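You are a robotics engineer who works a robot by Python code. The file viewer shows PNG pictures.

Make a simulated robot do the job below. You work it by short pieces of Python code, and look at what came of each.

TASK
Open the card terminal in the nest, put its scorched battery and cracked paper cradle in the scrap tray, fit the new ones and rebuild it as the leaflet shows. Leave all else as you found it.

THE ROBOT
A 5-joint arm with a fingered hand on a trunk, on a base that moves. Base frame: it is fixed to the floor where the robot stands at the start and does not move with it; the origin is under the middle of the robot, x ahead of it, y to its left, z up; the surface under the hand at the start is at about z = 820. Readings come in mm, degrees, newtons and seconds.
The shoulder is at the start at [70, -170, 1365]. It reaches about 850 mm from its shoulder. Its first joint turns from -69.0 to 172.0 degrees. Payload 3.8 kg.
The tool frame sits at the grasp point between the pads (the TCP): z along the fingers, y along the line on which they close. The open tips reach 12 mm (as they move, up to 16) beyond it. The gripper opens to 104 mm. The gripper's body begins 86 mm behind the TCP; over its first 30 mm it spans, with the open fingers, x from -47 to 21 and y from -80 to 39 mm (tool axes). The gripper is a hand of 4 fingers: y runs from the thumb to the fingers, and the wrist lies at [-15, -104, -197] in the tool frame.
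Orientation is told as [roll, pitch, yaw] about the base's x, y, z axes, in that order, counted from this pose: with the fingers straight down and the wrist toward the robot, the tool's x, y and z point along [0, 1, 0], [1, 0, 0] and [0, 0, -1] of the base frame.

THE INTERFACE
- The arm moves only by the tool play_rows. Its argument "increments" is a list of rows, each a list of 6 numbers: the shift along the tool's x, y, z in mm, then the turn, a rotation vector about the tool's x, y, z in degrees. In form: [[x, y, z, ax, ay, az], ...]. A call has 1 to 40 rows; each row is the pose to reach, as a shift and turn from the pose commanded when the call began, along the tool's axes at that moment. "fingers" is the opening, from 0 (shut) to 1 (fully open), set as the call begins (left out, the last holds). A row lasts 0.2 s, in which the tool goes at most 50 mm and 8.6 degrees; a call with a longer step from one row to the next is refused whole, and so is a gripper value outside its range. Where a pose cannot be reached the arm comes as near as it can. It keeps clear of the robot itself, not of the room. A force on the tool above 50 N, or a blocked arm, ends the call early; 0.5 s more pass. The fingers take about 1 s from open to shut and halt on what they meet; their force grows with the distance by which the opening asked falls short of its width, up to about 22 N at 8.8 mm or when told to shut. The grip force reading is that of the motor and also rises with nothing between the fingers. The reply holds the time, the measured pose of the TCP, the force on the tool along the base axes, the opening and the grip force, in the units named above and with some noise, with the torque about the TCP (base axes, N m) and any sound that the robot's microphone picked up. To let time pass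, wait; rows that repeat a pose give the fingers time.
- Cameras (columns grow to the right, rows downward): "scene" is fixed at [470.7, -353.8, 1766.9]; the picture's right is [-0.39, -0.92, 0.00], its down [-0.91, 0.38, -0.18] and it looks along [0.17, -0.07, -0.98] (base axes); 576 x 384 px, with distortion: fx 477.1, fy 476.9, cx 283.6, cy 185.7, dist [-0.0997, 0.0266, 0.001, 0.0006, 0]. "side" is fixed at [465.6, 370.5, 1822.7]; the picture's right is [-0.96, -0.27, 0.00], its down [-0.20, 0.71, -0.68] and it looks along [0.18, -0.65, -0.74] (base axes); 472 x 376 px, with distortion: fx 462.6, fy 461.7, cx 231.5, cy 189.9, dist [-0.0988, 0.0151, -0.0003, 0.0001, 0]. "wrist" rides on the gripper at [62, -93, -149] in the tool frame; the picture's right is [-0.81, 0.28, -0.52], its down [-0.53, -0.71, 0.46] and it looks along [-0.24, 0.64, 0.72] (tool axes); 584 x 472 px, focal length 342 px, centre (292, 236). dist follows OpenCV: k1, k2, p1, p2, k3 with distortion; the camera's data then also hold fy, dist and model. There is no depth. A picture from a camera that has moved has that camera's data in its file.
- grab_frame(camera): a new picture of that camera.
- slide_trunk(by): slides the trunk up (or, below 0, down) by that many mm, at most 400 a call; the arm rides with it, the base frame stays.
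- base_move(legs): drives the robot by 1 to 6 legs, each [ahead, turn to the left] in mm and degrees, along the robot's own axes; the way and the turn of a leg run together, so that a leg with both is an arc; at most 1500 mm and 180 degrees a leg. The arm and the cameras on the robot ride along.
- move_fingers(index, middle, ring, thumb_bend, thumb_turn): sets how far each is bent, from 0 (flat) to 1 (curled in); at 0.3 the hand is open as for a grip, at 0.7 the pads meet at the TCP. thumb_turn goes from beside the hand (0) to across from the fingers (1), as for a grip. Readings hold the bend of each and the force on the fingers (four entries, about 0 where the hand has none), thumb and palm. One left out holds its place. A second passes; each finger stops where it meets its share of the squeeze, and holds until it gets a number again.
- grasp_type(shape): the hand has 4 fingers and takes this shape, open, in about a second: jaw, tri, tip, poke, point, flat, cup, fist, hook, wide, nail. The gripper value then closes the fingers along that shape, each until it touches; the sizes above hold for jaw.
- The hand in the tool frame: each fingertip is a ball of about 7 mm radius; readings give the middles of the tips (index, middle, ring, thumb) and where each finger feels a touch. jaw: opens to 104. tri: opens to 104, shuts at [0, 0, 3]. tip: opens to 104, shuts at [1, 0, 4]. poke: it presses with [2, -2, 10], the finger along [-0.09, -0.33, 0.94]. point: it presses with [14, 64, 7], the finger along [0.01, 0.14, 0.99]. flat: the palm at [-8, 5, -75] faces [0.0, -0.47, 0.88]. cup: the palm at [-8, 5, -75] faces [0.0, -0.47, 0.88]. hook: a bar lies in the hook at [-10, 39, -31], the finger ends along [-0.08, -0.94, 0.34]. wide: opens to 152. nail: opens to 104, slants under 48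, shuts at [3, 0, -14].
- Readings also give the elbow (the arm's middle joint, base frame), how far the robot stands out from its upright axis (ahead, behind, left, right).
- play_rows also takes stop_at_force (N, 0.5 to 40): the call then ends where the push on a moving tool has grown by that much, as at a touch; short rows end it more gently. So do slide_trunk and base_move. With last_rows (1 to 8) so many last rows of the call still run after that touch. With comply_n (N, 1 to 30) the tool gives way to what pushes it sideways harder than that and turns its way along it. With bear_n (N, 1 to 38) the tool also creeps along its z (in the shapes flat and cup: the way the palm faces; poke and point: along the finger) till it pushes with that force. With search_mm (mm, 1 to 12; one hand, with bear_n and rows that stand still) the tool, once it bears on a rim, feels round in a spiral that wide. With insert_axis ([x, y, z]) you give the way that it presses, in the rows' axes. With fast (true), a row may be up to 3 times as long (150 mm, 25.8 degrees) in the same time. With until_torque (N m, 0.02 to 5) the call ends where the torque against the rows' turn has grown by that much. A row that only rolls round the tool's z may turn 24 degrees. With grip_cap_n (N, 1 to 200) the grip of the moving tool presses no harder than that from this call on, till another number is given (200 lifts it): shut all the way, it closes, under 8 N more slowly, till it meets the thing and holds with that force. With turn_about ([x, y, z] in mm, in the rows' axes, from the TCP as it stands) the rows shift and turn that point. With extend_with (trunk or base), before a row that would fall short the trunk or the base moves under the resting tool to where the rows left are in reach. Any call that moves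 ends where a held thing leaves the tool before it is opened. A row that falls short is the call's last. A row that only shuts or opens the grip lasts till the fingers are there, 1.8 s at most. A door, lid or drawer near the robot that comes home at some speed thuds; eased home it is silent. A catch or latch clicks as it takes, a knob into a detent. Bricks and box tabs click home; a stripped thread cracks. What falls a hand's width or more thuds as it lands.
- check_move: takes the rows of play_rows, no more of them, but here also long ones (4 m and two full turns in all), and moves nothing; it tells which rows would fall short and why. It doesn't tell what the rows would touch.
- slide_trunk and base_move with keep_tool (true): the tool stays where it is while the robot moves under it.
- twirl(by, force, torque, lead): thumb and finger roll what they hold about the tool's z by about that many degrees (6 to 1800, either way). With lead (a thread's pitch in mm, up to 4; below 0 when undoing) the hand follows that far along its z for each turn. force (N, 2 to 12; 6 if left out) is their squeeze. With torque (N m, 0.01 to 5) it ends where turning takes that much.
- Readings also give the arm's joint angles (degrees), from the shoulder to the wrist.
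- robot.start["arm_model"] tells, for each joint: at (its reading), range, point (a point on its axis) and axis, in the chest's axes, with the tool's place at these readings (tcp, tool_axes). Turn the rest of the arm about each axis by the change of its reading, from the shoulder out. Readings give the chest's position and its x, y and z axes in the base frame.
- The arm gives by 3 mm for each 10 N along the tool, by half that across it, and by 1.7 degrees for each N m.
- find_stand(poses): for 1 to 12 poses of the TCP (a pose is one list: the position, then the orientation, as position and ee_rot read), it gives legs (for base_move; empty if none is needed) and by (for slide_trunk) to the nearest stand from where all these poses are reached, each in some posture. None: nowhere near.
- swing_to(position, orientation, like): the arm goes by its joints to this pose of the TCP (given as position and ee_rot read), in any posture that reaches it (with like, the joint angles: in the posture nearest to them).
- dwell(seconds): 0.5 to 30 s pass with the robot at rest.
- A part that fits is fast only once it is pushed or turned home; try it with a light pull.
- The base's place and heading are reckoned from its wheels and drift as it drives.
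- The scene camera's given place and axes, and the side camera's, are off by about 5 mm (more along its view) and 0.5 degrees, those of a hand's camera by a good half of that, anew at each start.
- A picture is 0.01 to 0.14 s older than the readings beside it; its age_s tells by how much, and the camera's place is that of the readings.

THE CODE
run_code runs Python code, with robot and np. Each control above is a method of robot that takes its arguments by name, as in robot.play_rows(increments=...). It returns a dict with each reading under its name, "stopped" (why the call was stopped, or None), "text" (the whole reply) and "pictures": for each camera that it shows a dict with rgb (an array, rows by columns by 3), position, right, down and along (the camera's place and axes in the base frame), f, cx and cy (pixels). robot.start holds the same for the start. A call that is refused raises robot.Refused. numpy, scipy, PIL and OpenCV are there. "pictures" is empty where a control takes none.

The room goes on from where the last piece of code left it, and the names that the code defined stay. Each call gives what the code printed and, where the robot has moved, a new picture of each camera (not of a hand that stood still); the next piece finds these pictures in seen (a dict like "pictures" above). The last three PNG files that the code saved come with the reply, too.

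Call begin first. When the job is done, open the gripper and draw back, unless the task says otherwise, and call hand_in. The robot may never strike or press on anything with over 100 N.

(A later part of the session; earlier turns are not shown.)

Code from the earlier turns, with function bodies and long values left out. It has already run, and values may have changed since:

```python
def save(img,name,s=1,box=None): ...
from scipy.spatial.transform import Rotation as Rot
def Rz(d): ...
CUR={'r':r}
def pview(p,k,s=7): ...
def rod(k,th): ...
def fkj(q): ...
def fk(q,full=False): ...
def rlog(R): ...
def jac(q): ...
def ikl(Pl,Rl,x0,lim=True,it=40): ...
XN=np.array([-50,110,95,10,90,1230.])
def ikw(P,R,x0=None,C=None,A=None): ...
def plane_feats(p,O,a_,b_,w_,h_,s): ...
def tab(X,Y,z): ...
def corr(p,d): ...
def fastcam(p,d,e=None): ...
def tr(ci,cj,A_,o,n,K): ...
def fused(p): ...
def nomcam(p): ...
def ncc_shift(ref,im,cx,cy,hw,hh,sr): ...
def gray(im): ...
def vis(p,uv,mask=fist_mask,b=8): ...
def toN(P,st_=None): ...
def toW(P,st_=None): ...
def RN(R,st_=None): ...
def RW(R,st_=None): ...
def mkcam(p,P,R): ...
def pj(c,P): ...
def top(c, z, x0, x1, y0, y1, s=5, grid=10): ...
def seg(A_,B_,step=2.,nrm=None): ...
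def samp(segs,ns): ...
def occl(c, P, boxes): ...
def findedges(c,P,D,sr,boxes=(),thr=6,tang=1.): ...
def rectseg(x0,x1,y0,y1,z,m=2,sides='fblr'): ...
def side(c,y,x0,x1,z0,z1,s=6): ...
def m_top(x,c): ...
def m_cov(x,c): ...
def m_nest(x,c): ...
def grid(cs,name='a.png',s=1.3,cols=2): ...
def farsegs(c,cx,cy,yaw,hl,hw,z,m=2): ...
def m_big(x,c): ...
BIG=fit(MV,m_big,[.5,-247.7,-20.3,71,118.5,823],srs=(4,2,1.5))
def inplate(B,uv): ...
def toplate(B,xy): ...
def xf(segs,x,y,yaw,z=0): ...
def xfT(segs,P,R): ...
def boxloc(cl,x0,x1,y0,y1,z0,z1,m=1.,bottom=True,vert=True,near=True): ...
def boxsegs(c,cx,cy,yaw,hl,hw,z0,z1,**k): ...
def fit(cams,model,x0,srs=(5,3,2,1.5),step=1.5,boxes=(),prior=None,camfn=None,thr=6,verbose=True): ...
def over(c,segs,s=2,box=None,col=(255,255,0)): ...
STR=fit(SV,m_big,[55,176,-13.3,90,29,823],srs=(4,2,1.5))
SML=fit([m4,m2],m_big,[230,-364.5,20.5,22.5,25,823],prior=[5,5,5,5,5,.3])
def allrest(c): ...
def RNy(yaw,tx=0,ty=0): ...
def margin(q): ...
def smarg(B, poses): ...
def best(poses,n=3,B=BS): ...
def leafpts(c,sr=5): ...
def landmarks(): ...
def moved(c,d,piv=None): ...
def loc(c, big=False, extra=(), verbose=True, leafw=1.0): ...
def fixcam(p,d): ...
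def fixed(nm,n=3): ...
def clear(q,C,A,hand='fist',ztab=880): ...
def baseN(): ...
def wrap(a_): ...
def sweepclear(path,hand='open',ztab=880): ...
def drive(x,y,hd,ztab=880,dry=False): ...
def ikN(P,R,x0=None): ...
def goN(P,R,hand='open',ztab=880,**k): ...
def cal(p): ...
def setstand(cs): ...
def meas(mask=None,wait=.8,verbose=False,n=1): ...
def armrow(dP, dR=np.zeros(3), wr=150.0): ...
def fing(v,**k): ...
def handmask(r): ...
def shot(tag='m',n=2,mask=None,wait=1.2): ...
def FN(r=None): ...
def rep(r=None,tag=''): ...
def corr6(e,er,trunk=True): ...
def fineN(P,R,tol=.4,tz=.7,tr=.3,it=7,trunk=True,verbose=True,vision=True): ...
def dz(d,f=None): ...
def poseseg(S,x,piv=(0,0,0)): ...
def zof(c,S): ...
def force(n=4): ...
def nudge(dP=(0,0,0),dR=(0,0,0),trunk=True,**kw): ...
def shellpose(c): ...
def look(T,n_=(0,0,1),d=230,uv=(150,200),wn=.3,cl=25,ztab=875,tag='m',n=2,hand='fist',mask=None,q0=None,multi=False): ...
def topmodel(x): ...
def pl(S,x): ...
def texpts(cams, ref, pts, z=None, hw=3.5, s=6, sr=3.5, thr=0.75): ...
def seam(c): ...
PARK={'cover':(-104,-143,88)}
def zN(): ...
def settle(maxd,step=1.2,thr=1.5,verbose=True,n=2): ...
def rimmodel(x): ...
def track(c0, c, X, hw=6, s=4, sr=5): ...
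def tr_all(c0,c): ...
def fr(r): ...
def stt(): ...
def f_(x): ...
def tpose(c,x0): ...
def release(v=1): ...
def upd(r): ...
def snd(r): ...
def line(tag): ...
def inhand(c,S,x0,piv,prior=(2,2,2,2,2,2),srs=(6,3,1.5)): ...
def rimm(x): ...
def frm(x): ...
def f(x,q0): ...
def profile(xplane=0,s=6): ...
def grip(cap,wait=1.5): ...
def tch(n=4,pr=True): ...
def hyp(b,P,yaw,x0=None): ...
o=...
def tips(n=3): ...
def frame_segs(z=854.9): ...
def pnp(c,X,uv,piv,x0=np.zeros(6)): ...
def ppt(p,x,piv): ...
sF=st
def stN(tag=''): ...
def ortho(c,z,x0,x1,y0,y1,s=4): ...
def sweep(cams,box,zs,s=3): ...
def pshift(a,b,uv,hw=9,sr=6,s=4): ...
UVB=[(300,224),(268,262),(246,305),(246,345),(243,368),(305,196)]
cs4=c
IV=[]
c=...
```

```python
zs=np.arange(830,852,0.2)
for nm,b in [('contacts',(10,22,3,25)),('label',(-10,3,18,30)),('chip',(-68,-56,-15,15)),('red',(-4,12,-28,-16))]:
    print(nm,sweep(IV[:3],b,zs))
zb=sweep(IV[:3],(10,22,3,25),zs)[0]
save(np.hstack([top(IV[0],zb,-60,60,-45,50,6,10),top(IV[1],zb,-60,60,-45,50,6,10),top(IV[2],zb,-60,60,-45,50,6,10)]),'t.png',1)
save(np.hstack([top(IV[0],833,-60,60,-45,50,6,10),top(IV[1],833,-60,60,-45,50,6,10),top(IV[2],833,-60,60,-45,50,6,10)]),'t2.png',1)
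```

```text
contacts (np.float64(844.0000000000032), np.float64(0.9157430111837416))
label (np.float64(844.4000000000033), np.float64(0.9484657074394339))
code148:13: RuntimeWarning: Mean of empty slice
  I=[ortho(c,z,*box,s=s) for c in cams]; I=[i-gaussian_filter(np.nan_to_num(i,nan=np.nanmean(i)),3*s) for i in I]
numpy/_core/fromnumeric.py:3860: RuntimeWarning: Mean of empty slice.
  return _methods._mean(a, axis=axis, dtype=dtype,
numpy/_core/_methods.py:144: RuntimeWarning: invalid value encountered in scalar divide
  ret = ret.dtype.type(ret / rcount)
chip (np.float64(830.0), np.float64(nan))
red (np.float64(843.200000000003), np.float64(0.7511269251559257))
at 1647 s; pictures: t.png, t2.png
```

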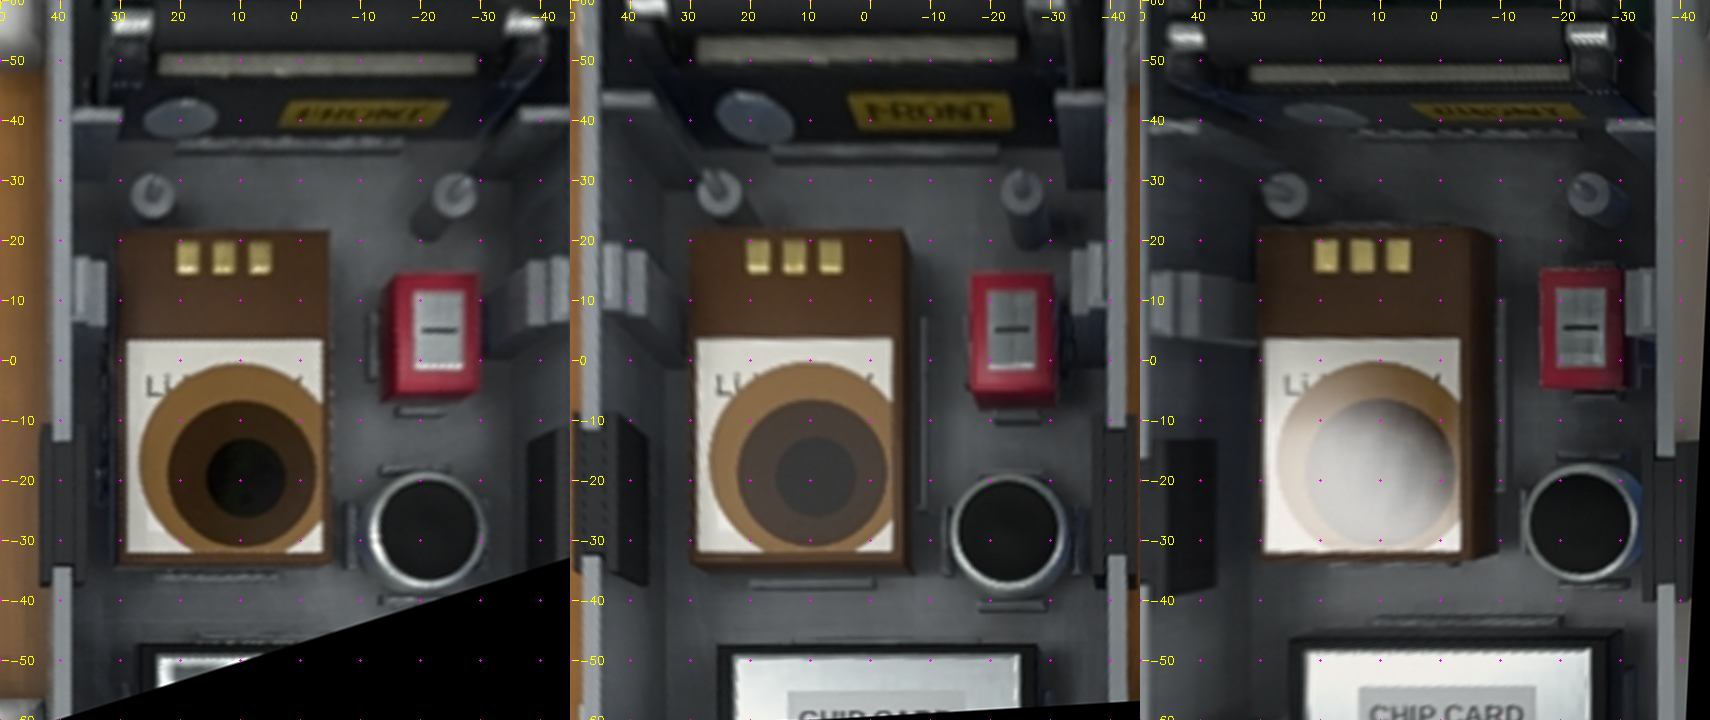

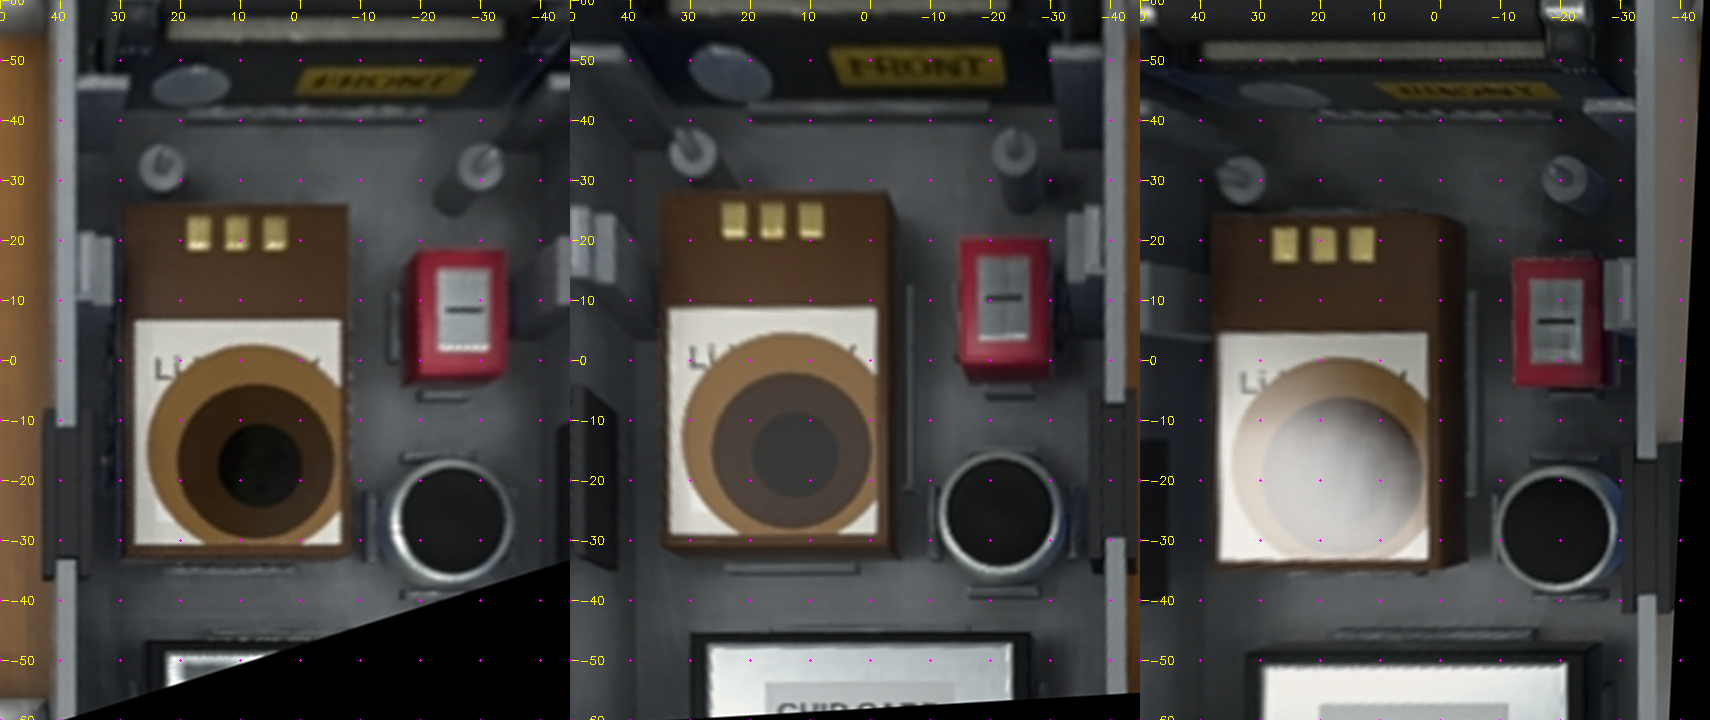

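```python
def rectm(x):  # cx,cy,yaw,hx,hy,z
    S=rectseg(-x[3],x[3],-x[4],x[4],x[5],m=1.5)
    Rr=Rz(x[2]); return [(Rr@a+[x[0],x[1],0],Rr@b+[x[0],x[1],0]) for a,b in S]
def vis_top(x,c):
    # silhouette-safe: only far edges are clean, near ones are top/side boundaries; use all
    return rectm(x)
xb=fit(IV[:3],lambda x,c:rectm(x),np.array([-5.5,12.5,0,27.5,17.5,844.1]),srs=(2,1.5,1.2),prior=(3,3,3,3,3,0.15))
print(xb)
xl=fit(IV[:3],lambda x,c:rectm(x),np.array([-14.3,12.5,0,17.7,16.3,844.2]),srs=(2,1.5,1.2),prior=(3,3,3,3,3,3))
for P,y in [((262,-180,880),0),((262,-180,826),0),((262,-200,826),10),((255,-200,826),20),((255,-230,826),10),((255,-230,826),0)]:
    print(P,y,ikN(np.array(P,float),RNy(y)))
save(np.hstack([over(IV[i],rectm(xb)+rectm(xl),3)[a:a+500,b:b+560] for i,a,b in [(0,900,300),(1,500,100),(2,440,150)]]),'w.png',1)
```

```text
fit [ -5.2   12.52   0.31  26.83  17.72 844.06] n 264 mad 0.20 inl 0.91 sd [0.04 0.05 0.12 0.04 0.04 0.06]
[ -5.2   12.52   0.31  26.83  17.72 844.06]
fit [-14.37  12.58   0.18  17.71  16.21 844.33] n 240 mad 0.22 inl 1.00 sd [0.05 0.04 0.17 0.04 0.04 0.11]
(262, -180, 880) 0 [ -62.92  122.39   36.81   38.39  140.3  1090.88]
(262, -180, 826) 0 [ -62.92  122.39   36.8    38.4   140.3  1036.83]
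(262, -200, 826) 10 None
(255, -200, 826) 20 None
(255, -230, 826) 10 None
(255, -230, 826) 0 None
at 1647 s; pictures: w.png
```

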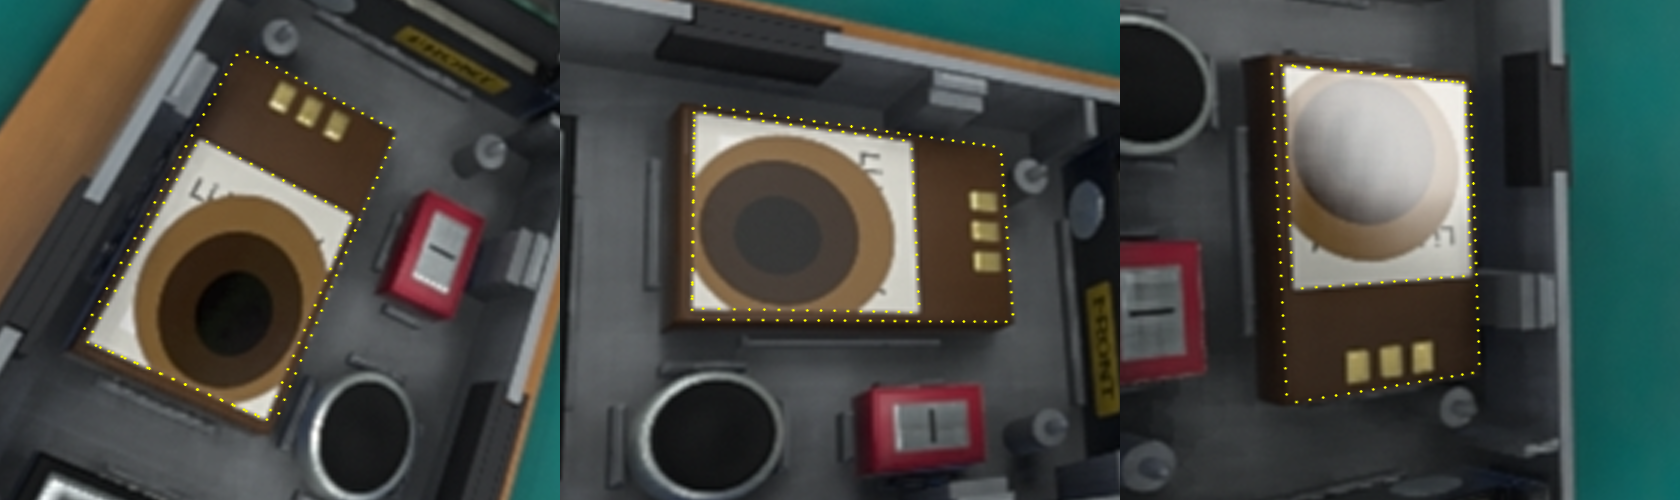

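```python
goN(np.array([-7.1,13.0,893.]),RNy(0),hand='fist')
upd(robot.grasp_type(shape='nail')); fing(0.56); fing(0.495); tips(2)
dz(-42)
c=fineN(np.array([-7.1,13.0,847.]),RNy(0),tol=0.4,tz=1.5,tr=0.3,it=6)
out=settle(c['P'][2]-836.0,step=1.0,thr=3)
F,c=stN('down'); cb0=c
save(c['rgb'],'w.png',2)
```

```text
bend [0.57, 0.93, 0.95, 0.38, 1.0] idx [  0.   32.8 -10.9] mid [ -9.1  -4.2 -46.7] ring [-24.8  -7.1 -54.6] thb [  0.9 -33.2 -11.9]
fine 1 err [-0.17 -0.1  -0.04] [-0.02 -0.06  0.24]
settle 846.5:0.3 846.0:1.0 845.6:1.4 842.3:0.5 841.9:0.6 842.0:0.8 840.9:1.6 840.5:5.3 F [-3.71 -1.36  5.3   0.04 -0.26 -0.06]
down z 840.5 F [-4.1 -1.6  5.4] M [ 0.01 -0.27 -0.05] ff [8.0, 0.1, 0.0, 0.0, 0.1, 0.1] w 51.2 gf 0.1
    P [ -7.9  14.1 840.1] touch [[46.1, 14.4, 858.3]] tips [[23.5, 14.1, 851.8], [-41.2, 15.0, 851.7]]
at 1672 s; pictures: scene, wrist, side, w.png
```

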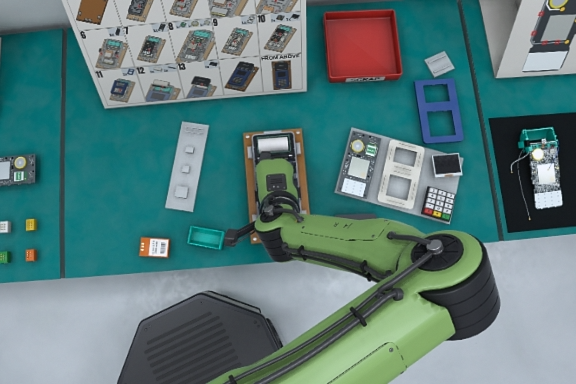

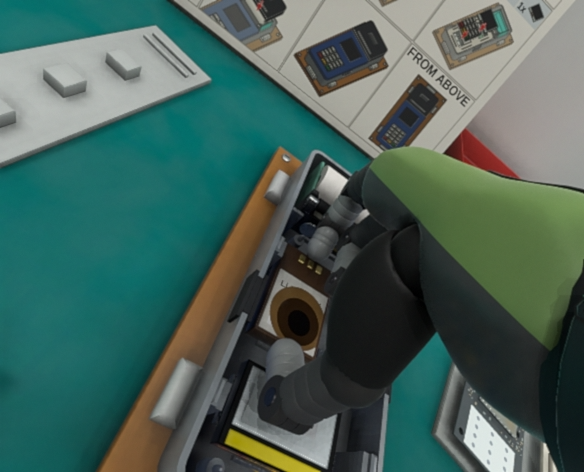

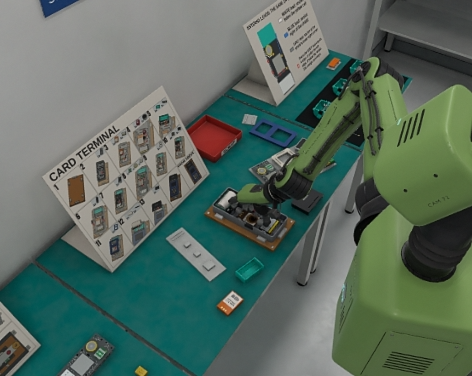

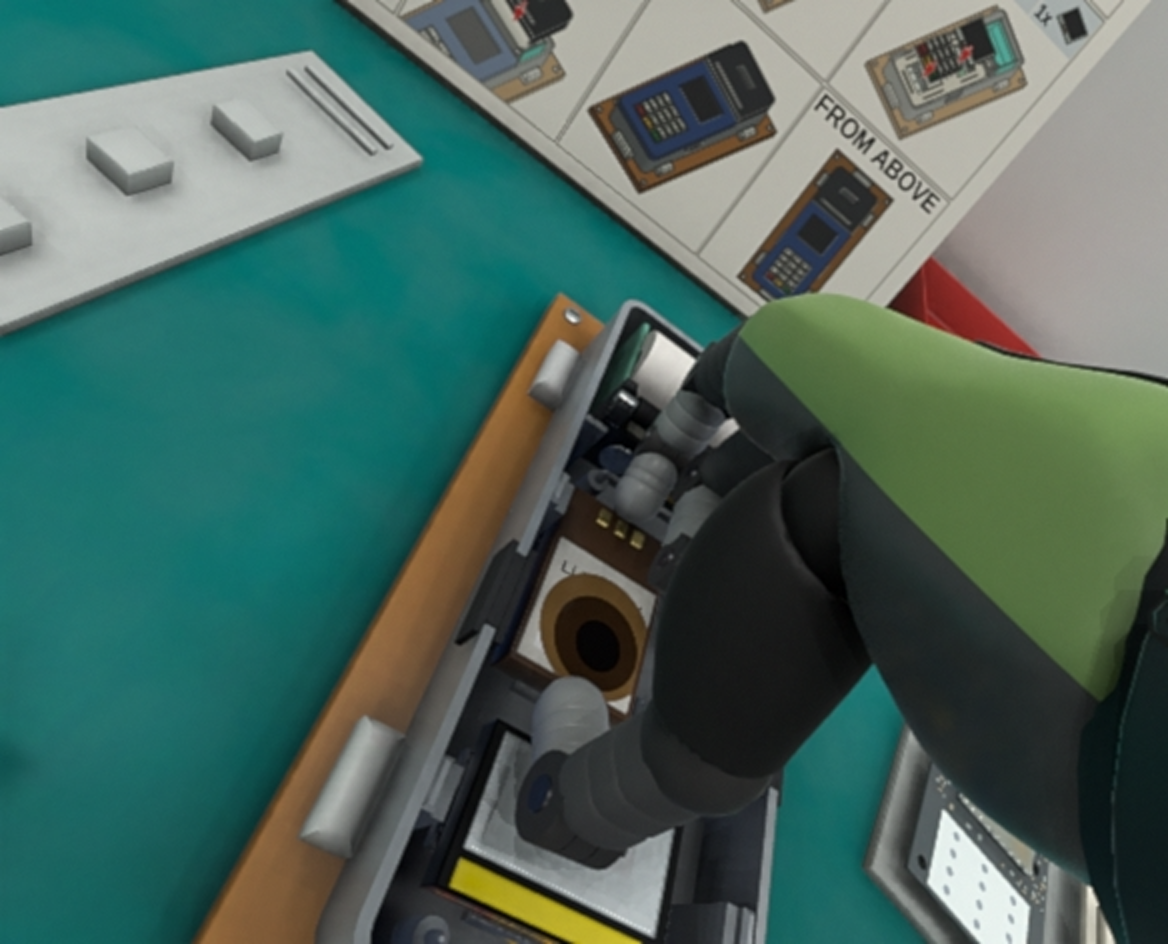

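```python
dz(4); sF('up',1); dz(48)
upd(robot.grasp_type(shape='tip')); fing(0.62); fing(0.555); tips(2)
Rt=Rot.from_euler('y',2.5,degrees=True).as_matrix()@RNy(0)
dz(-25)
c=fineN(np.array([-5.4,12.0,862.]),Rt,tol=0.4,tz=1.5,tr=0.4,it=6)
out=settle(c['P'][2]-846.5,step=1.0,thr=2.5)
F,c=stN('down'); cb0=c
save(c['rgb'],'w.png',2)
```

```text
NOTE {'heard': 'pop'}
up z 844.2 F [-1.6 -0.3  0.8] M [-0.03 -0.08  0.  ] ff [2.1, 0.1, 0.1, 0.1, 0.0, 0.0] w 50.6 gf 0.1
bend [0.47, 0.93, 0.95, 0.48, 1.0] idx [-0.4 35.3  3.8] mid [ -9.1  -4.2 -46.7] ring [-24.4  -6.9 -55.8] thb [ -0.1 -37.1   3.8]
fine 1 err [-0.13 -0.14 -0.16] [0.05 0.06 0.24]
settle 860.9:-0.8 860.0:-0.3 858.1:-0.1 856.4:-0.1 856.4:-0.4 856.2:-0.3 855.1:-1.4 854.7:-0.3 851.2:0.3 852.1:8.4 F [ 0.42 -0.65  8.4   0.04  0.36  0.01]
down z 851.0 F [ 0.2  0.3 12.2] M [0.03 0.47 0.03] ff [0.1, 0.1, 0.0, 0.0, 12.9, 0.0] w 59.3 gf 0.0
    P [ -5.8  14.4 850.9] touch [[-48.3, 17.8, 841.9]] tips [[29.2, 14.2, 845.1], [-43.1, 14.1, 849.1]]
at 1693 s; pictures: scene, wrist, side, w.png
```

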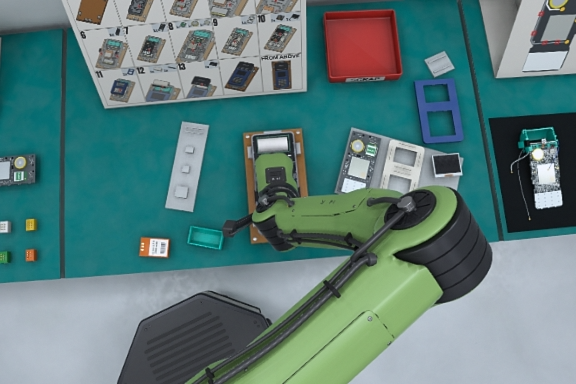

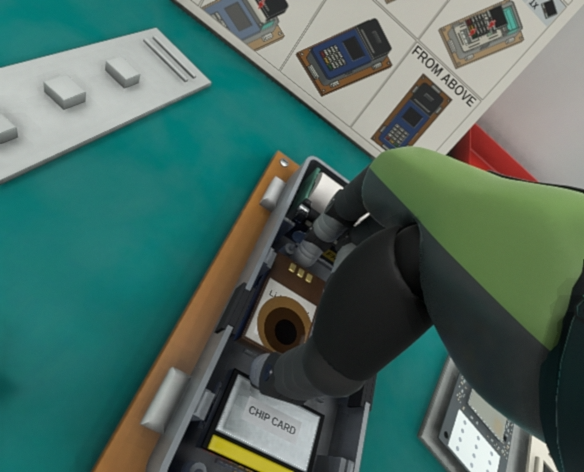

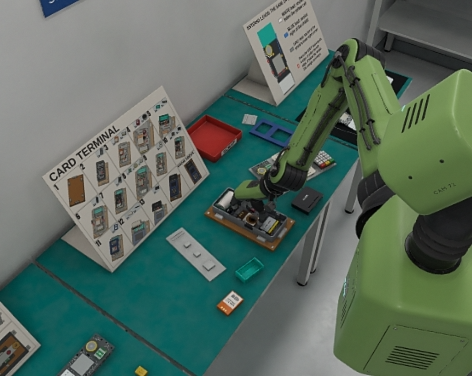

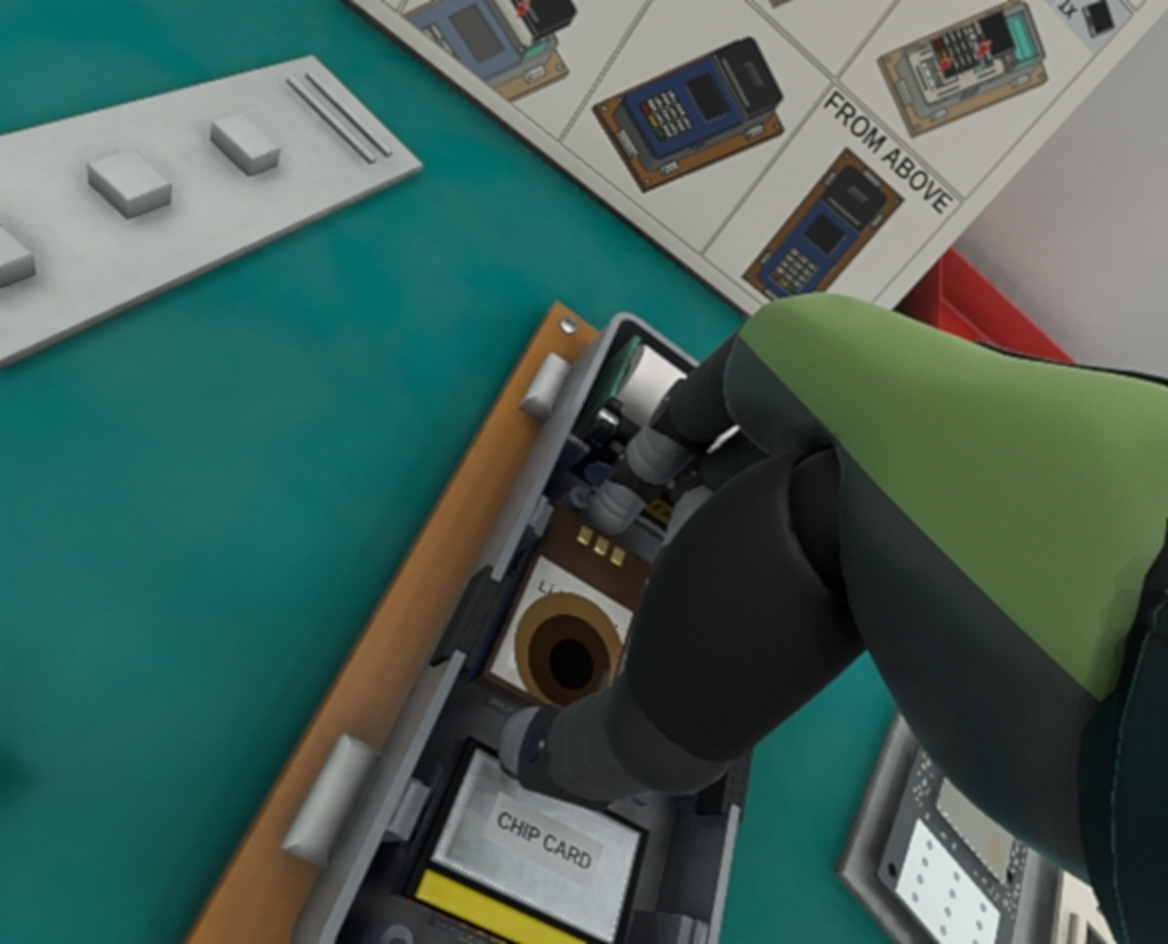

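```python
dz(5); sF('up',1)
c=fineN(np.array([-3.6,12.3,854.]),Rt,tol=0.4,tz=1.2,tr=0.4,it=6)
F,c=stN('pos')
out=settle(c['P'][2]-847.0,step=0.7,thr=2.0,n=1)
F,c=stN('down'); cb0=c
save(c['rgb'],'w.png',2)
```

```text
up z 856.5 F [-0.3 -0.2 -0.3] M [0.02 0.01 0.02] ff [0.1, 0.0, 0.0, 0.0, 0.0, 0.1] w 58.0 gf 0.0
fine 1 err [-0.05  0.32  0.41] [ 0.11  0.04 -0.27]
pos z 855.9 F [-0.1  0.3 -0.2] M [-0.03  0.02 -0.02] ff [0.0, 0.1, 0.0, 0.0, 0.1, 0.1] w 58.0 gf 0.0
    P [ -3.7  12.6 854.3] touch [] tips [[31.4, 12.0, 849.0], [-39.7, 13.2, 853.8]]
settle 853.7:-0.2 853.7:0.7 852.6:0.4 852.1:-0.6 851.7:0.4 849.9:0.1 849.8:2.2 F [-1.05 -0.97  2.2   0.01 -0.06  0.  ]
down z 849.8 F [-0.6  0.4  3. ] M [ 0.02 -0.04  0.05] ff [3.0, 0.0, 0.0, 0.0, 2.6, 0.0] w 57.4 gf 0.0
    P [ -3.9  13.1 849.9] touch [[42.7, 13.5, 852.6], [-45.8, 17.0, 841.6]] tips [[30.5, 12.6, 843.7], [-39.9, 13.2, 847.6]]
at 1708 s; pictures: scene, wrist, side, w.png
```

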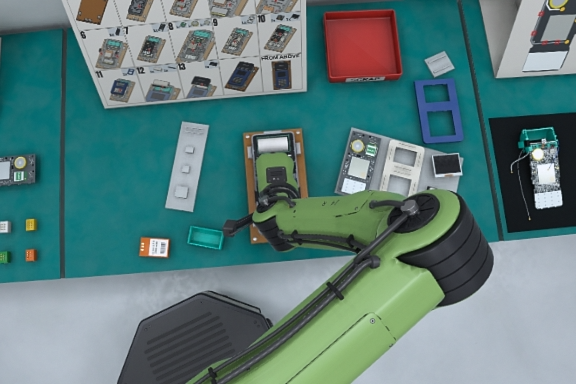

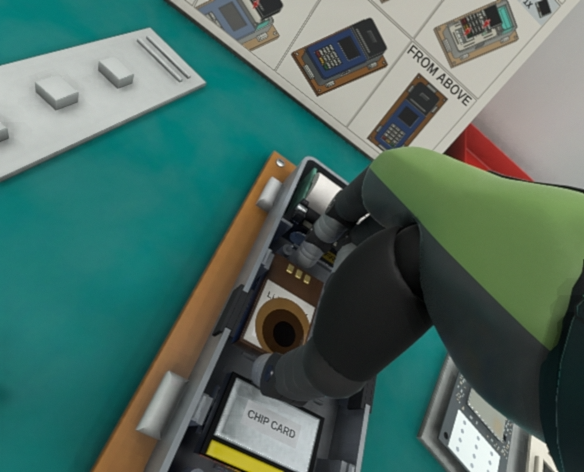

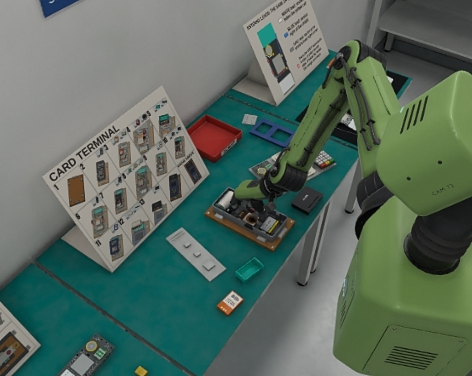

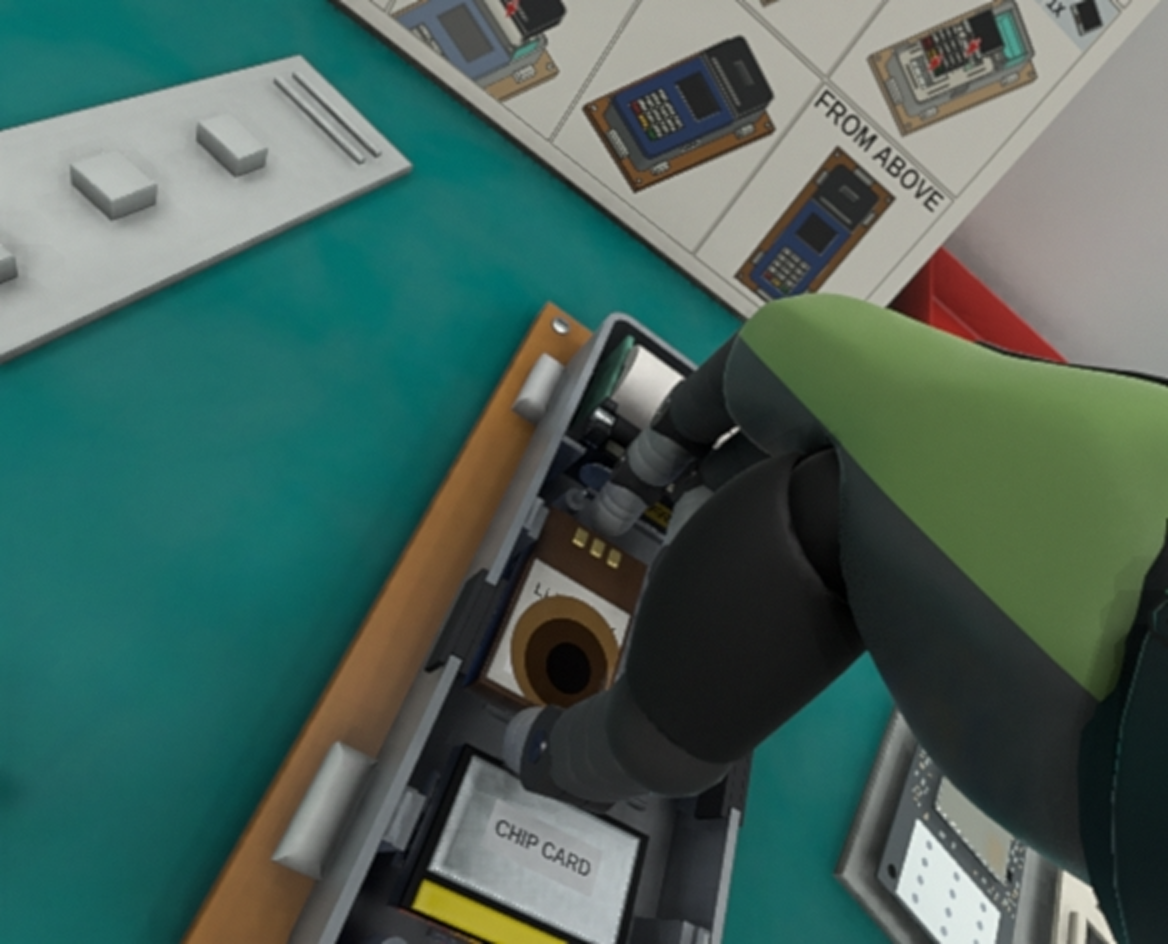

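```python
grip(4)
F,c=stN('grip'); cb1=c
for i in range(3):
    dz(1.3); F=sF('up%d'%i)
    if F[2]<-1.8 or CUR['r']['width']<46: break
F,c=stN('up'); cb2=c
UVA=[(290,270),(272,296),(283,333),(252,338)]
print(np.round(pshift(cb1['rgb'],cb2['rgb'],UVA),2))
save(np.hstack([cb1['rgb'][190:440,190:400],cb2['rgb'][190:440,190:400]]),'w.png',4)
```

```text
grip w 49.8 3.8 [3.8, 0.1, 0.1, 0.0, 4.2, 0.0] tips [[0.1, 32.0, 3.7], [-8.6, -3.5, -55.0], [-24.5, -5.7, -62.4], [0.0, -33.1, 2.5]] touch [[-0.9, 27.4, 4.8], None, None, [-0.7, -28.3, 6.0]] F [-0.1  -0.03  3.4 ]
grip z 849.3 F [ 0.9 -0.   2.6] M [ 0.    0.07 -0.  ] ff [4.0, 0.0, 0.0, 0.1, 4.2, 0.1] w 49.8 gf 4.1
    P [ -3.9  12.9 849.3] touch [[22.4, 13.3, 843.5], [-31.6, 12.7, 843.3]] tips [[27.9, 12.9, 844.1], [-37.1, 13.0, 848.4]]
up0 z 850.0 F [0.4 0.1 1.6] M [-0.    0.08  0.  ] ff [3.1, 0.1, 0.0, 0.1, 3.6, 0.0] w 49.4 gf 3.8
up1 z 853.6 F [ 1.1 -0.6  5.2] M [-0.03  0.07 -0.01] ff [3.4, 0.1, 0.0, 0.0, 4.9, 0.1] w 43.3 gf 3.8
up z 853.6 F [ 0.9 -1.   4.6] M [-0.    0.04 -0.02] ff [3.5, 0.0, 0.0, 0.0, 5.1, 0.0] w 43.3 gf 3.5
    P [ -2.9  13.3 852.3] touch [[22.4, 13.5, 843.2], [-32.0, 11.9, 843.5]] tips [[25.7, 13.7, 847.5], [-30.8, 13.4, 849.6]]
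[[-3.37  4.09  0.98]
 [-3.12  4.01  1.  ]
 [ 3.37 -3.25  0.48]
 [-3.2   4.11  0.99]]
at 1720 s; pictures: scene, wrist, side, w.png
```

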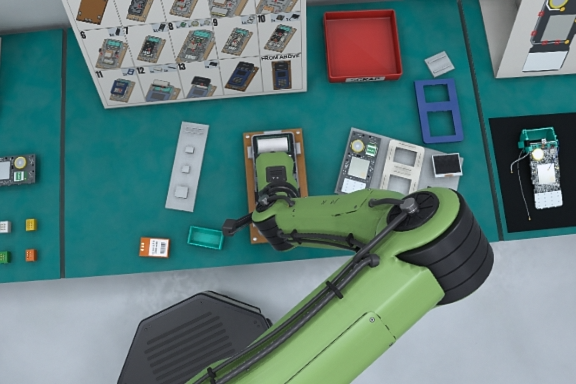

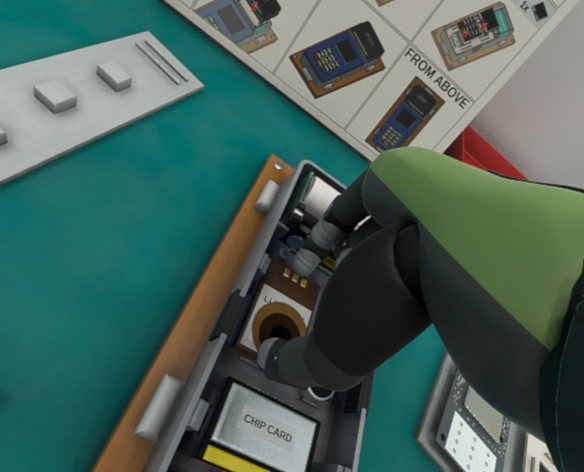

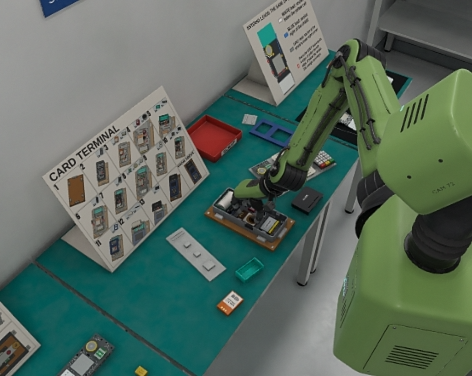

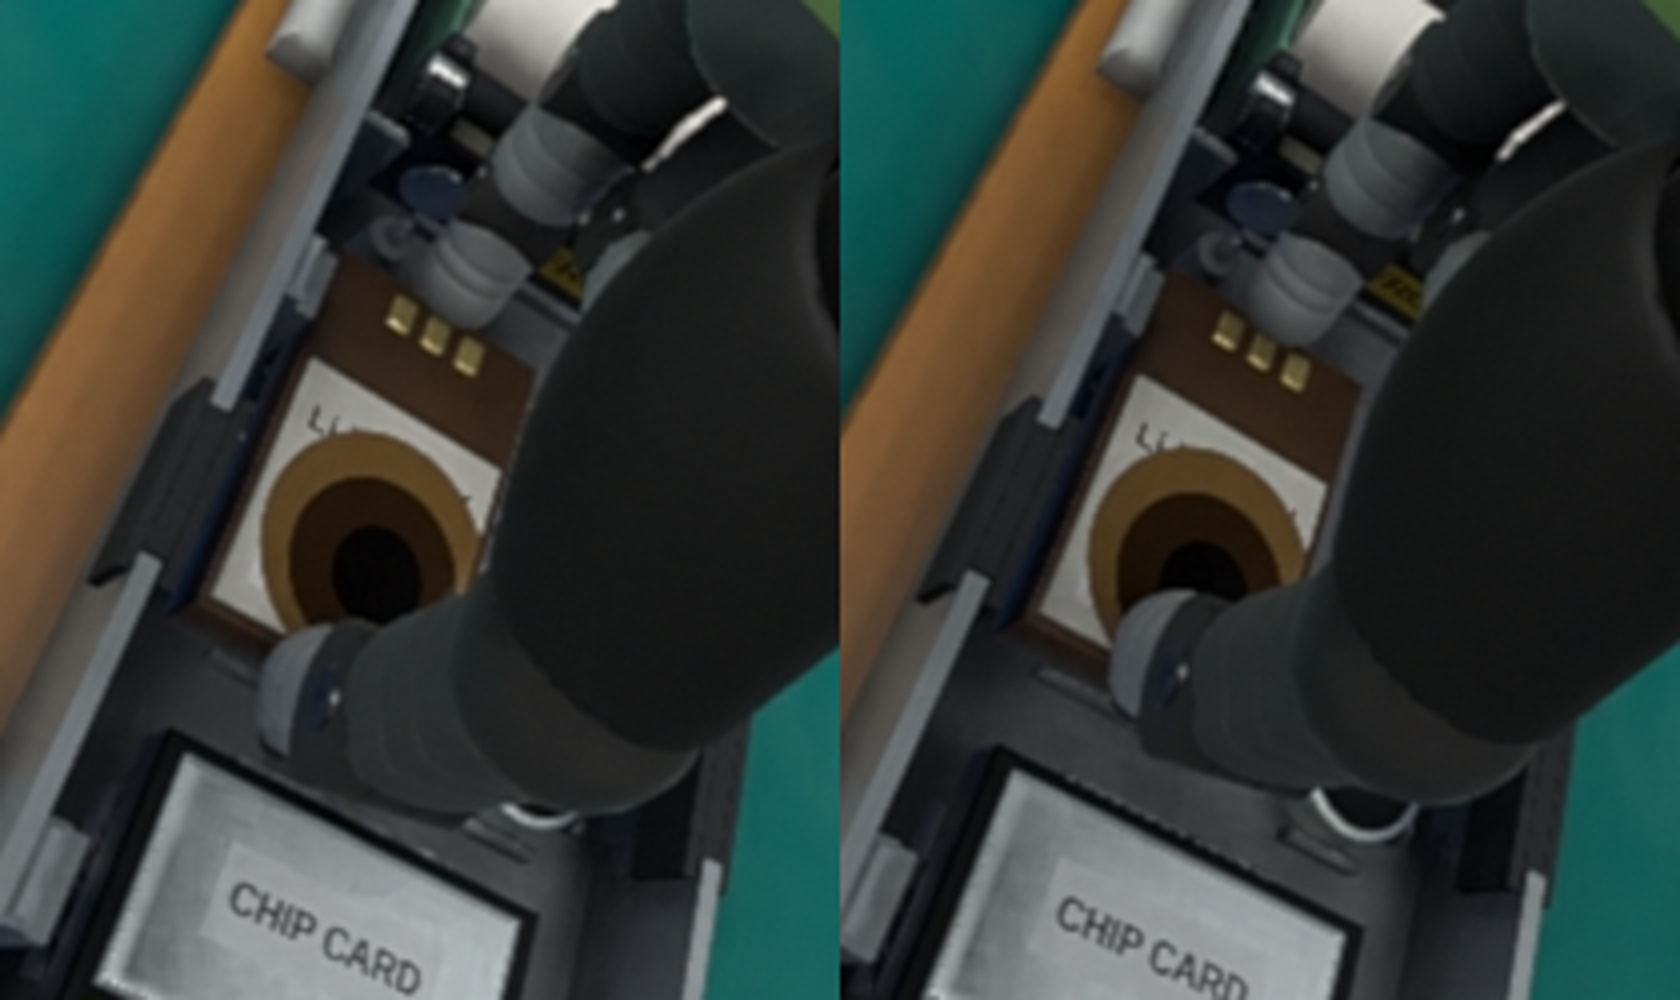

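```python
release(0.53); dz(3); sF('up',1); dz(55)
import itertools
def scan(P,yaw,xs,ys,hs,x0s=None):
    out=[]
    for b in itertools.product(xs,ys,hs):
        for x0 in (x0s or [XN]):
            o=hyp(b,P,yaw,np.array(x0,float))
            if o is not None:
                m=min(margin(o[:5]),(1486-o[5]-40)/4,(o[5]-960)/4); out.append((m,b,o)); break
    out.sort(key=lambda t:-t[0]); return out
import time; t=time.time()
o=scan((-5,12,850),180,[-480,-520,-560,-600],range(-700,101,80),range(60,141,10))
print(time.time()-t,len(o))
for m,b,q in o[:8]: print(round(m,1),b,np.round(q))
```

```text
released w 56.7 [0.6, 0.1, 0.0, 0.0, 0.0, 0.1] [('touch', [[0.7, 45.5, -3.4], None, None, None])]
up z 854.4 F [-0.5  1.   0.5] M [-0.02  0.02  0.01] ff [0.1, 0.1, 0.0, 0.1, 0.0, 0.0] w 55.6 gf 0.0
Traceback (most recent call last):
  File "code163", line 12, in <module>
    o=scan((-5,12,850),180,[-480,-520,-560,-600],range(-700,101,80),range(60,141,10))
  File "code163", line 9, in scan
    m=min(margin(o[:5]),(1486-o[5]-40)/4,(o[5]-960)/4); out.append((m,b,o)); break
          ~~~~~~^^^^^^^
  File "code29", line 8, in margin
    return min((q[:5]-RNG[JI,0]).min(),(RNG[JI,1]-q[:5]).min(),(q[5]-1000)/8,20)
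                                                                ~^^^
IndexError: index 5 is out of bounds for axis 0 with size 5
at 1729 s; pictures: scene, wrist, side
```

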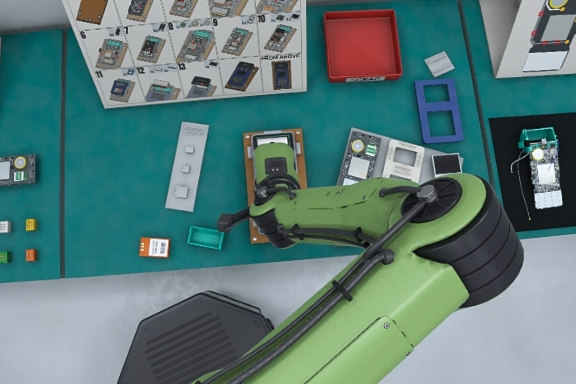

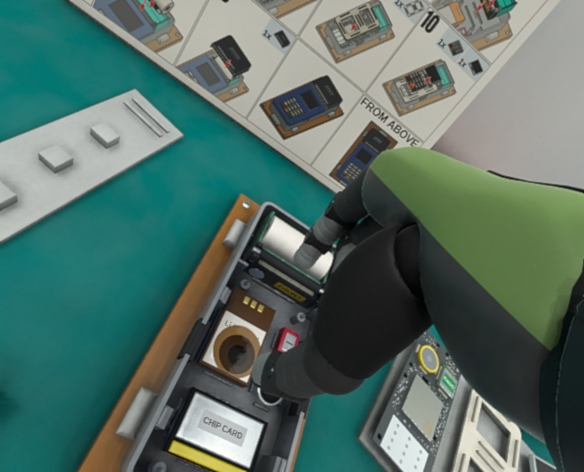

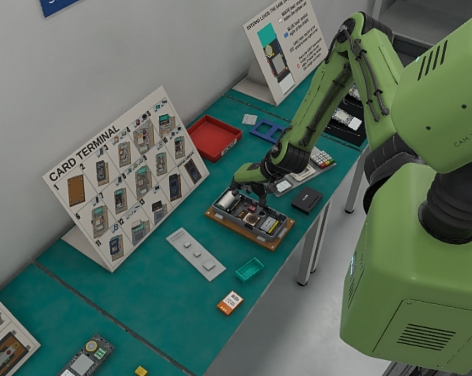

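```python
SEEDS=[XN,[-45,60,80,20,30,1300],[-30,60,60,50,0,1200],[-55,135,85,25,20,1200],[-20,20,90,20,0,1300],[-50,30,110,-20,20,1400],[-40,100,40,70,60,1100]]
def mg(o): return min(margin(o),(1486-o[5]-40)/4)
def scan(P,yaw,xs,ys,hs,x0s=SEEDS[:3]):
    out=[]
    for b in itertools.product(xs,ys,hs):
        for x0 in x0s:
            o=hyp(b,P,yaw,np.array(x0,float))
            if o is not None:
                out.append((mg(o),b,o)); break
    out.sort(key=lambda t:-t[0]); return out
t=time.time()
o=scan((-5,12,850),180,[-480,-540,-600],range(-700,301,100),range(60,181,15))
print(time.time()-t,len(o))
for m,b,q in o[:12]: print(round(m,1),b,np.round(q))
```

```text
10.14094352722168 9
6.1 (-480, -300, 75) [ -60.  133.   81.   62.   38. 1170.]
5.3 (-600, -200, 60) [ -61.  141.   57.   89.   30. 1069.]
5.3 (-540, -200, 60) [ -60.  142.   76.   71.   31. 1132.]
4.7 (-480, -500, 105) [ -61.  113.   41.   88.   47. 1110.]
4.3 (-600, -300, 75) [ -62.  132.   44.   97.   36. 1050.]
4.2 (-480, -400, 90) [ -62.  122.   65.   70.   42. 1167.]
3.9 (-480, -200, 60) [ -56.  143.   91.   59.   34. 1146.]
3.9 (-540, -300, 75) [ -62.  131.   65.   75.   36. 1140.]
3.5 (-540, -400, 90) [ -63.  121.   48.   87.   41. 1110.]
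at 1729 s; pictures: none, as the robot has not moved
```

```python
print(SML if 'SML' in globals() else None, STR, BIG)
def bestyaw(b,P,yaws,x0s=SEEDS[:2]):
    r=(-99,None,None)
    for y in yaws:
        for x0 in x0s:
            o=hyp(b,P,y,np.array(x0,float))
            if o is not None:
                if mg(o)>r[0]: r=(mg(o),y,o)
                break
    return r
t=time.time(); res=[]
for b in itertools.product([-470,-500,-530],[-420,-360,-300,-240,-180],[52,60,68,76,84]):
    m1=bestyaw(b,(-5,12,850),[180],[[-60,133,81,62,38,1170]])[0]
    if m1<2: continue
    m2=bestyaw(b,(75.5,0,860),[90],SEEDS[:1])[0]
    r3=bestyaw(b,(255,-195,840),[60,90,120,150],SEEDS[:1])
    m4=bestyaw(b,(231,-365,845),[111],SEEDS[:1])[0]
    res.append((b,round(m1,1),round(m2,1),round(r3[0],1),r3[1],round(m4,1)))
print(time.time()-t)
for r_ in res: print(r_)
```

```text
[ 231.1  -364.8    20.88   22.07   24.88  822.99] [ 53.95 175.89 -13.34  90.07  28.08 823.78] [  -0.35 -247.21  -20.38   70.1   118.2   823.66]
1.422550916671753
((-470, -420, 84), np.float64(3.6), np.float64(14.3), np.float64(12.8), 90, np.float64(6.4))
((-470, -360, 76), np.float64(3.2), np.float64(16.1), np.float64(12.7), 90, np.float64(5.1))
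((-470, -360, 84), np.float64(5.1), np.float64(13.5), np.float64(13.6), 60, np.float64(5.3))
((-470, -300, 76), np.float64(5.3), np.float64(14.2), np.float64(13.3), 60, np.float64(3.8))
((-470, -240, 68), np.float64(5.4), np.float64(14.9), np.float64(13.1), 60, np.float64(2.9))
((-470, -180, 60), np.float64(5.2), np.float64(15.7), np.float64(13.0), 60, np.float64(3.4))
((-500, -360, 84), np.float64(4.1), np.float64(13.5), np.float64(12.8), 60, -99)
((-500, -300, 76), np.float64(3.9), np.float64(14.2), np.float64(12.8), 60, -99)
((-500, -240, 68), np.float64(3.8), np.float64(15.1), np.float64(12.8), 60, -99)
((-500, -180, 60), np.float64(3.4), np.float64(16.0), np.float64(13.0), 60, -99)
((-530, -360, 84), np.float64(3.5), np.float64(13.6), np.float64(11.9), 60, -99)
((-530, -300, 76), np.float64(3.0), np.float64(14.4), np.float64(12.2), 60, -99)
((-530, -240, 68), np.float64(2.6), np.float64(15.3), np.float64(12.5), 60, -99)
((-530, -180, 60), np.float64(2.0), np.float64(16.5), np.float64(13.0), 60, -99)
at 1729 s; pictures: none, as the robot has not moved
```

```python
dz(50); upd(robot.grasp_type(shape='fist'))
CVW=[]
for T,n_,q0 in [((-93,147,832),(0,0,1),[-55,135,110,10,-50]),((-93,147,832),(0.8,0,1),[-55,135,85,25,-50]),((-93,147,832),(0,-0.8,1),[-55,135,110,10,0]),((-100,200,830),(0.2,-0.3,1),[-55,135,110,10,-30])]:
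    try:
        c=look(np.array(T,float),n_=n_,d=180,q0=q0,uv=(150,230),ztab=865); CVW.append(c); print(c['position'],c['P'],c['dloc'],c['sd'][:3])
    except Exception as e: print('ERR',e)
grid(CVW,'g.png',1.5,2)
```

```text
look [ -57.03  114.97  120.54   28.54  -34.68 1252.2 ] [ 0.64 -5.91  9.32  0.82 20.91  8.51] [21.2, 'table']
ERR 'dloc'
look [ -57.54  140.87  112.55   52.58  -29.8  1206.01] [-1.44 -3.35  2.74  4.94 10.39  1.68] [22.2, 'table']
ERR 'dloc'
look [ -55.58  141.05  114.97   26.26   20.6  1231.98] [  2.74 -43.3   25.19 -10.75  -7.46  -4.28] [21.6, 'table']
ERR 'dloc'
look [ -57.51  141.28  119.52   46.58  -60.76 1209.27] [-4.43  3.12 12.77 -9.63  8.26  7.71] [22.9, 'table']
ERR 'dloc'
at 1758 s; pictures: scene, wrist, side, g.png
```

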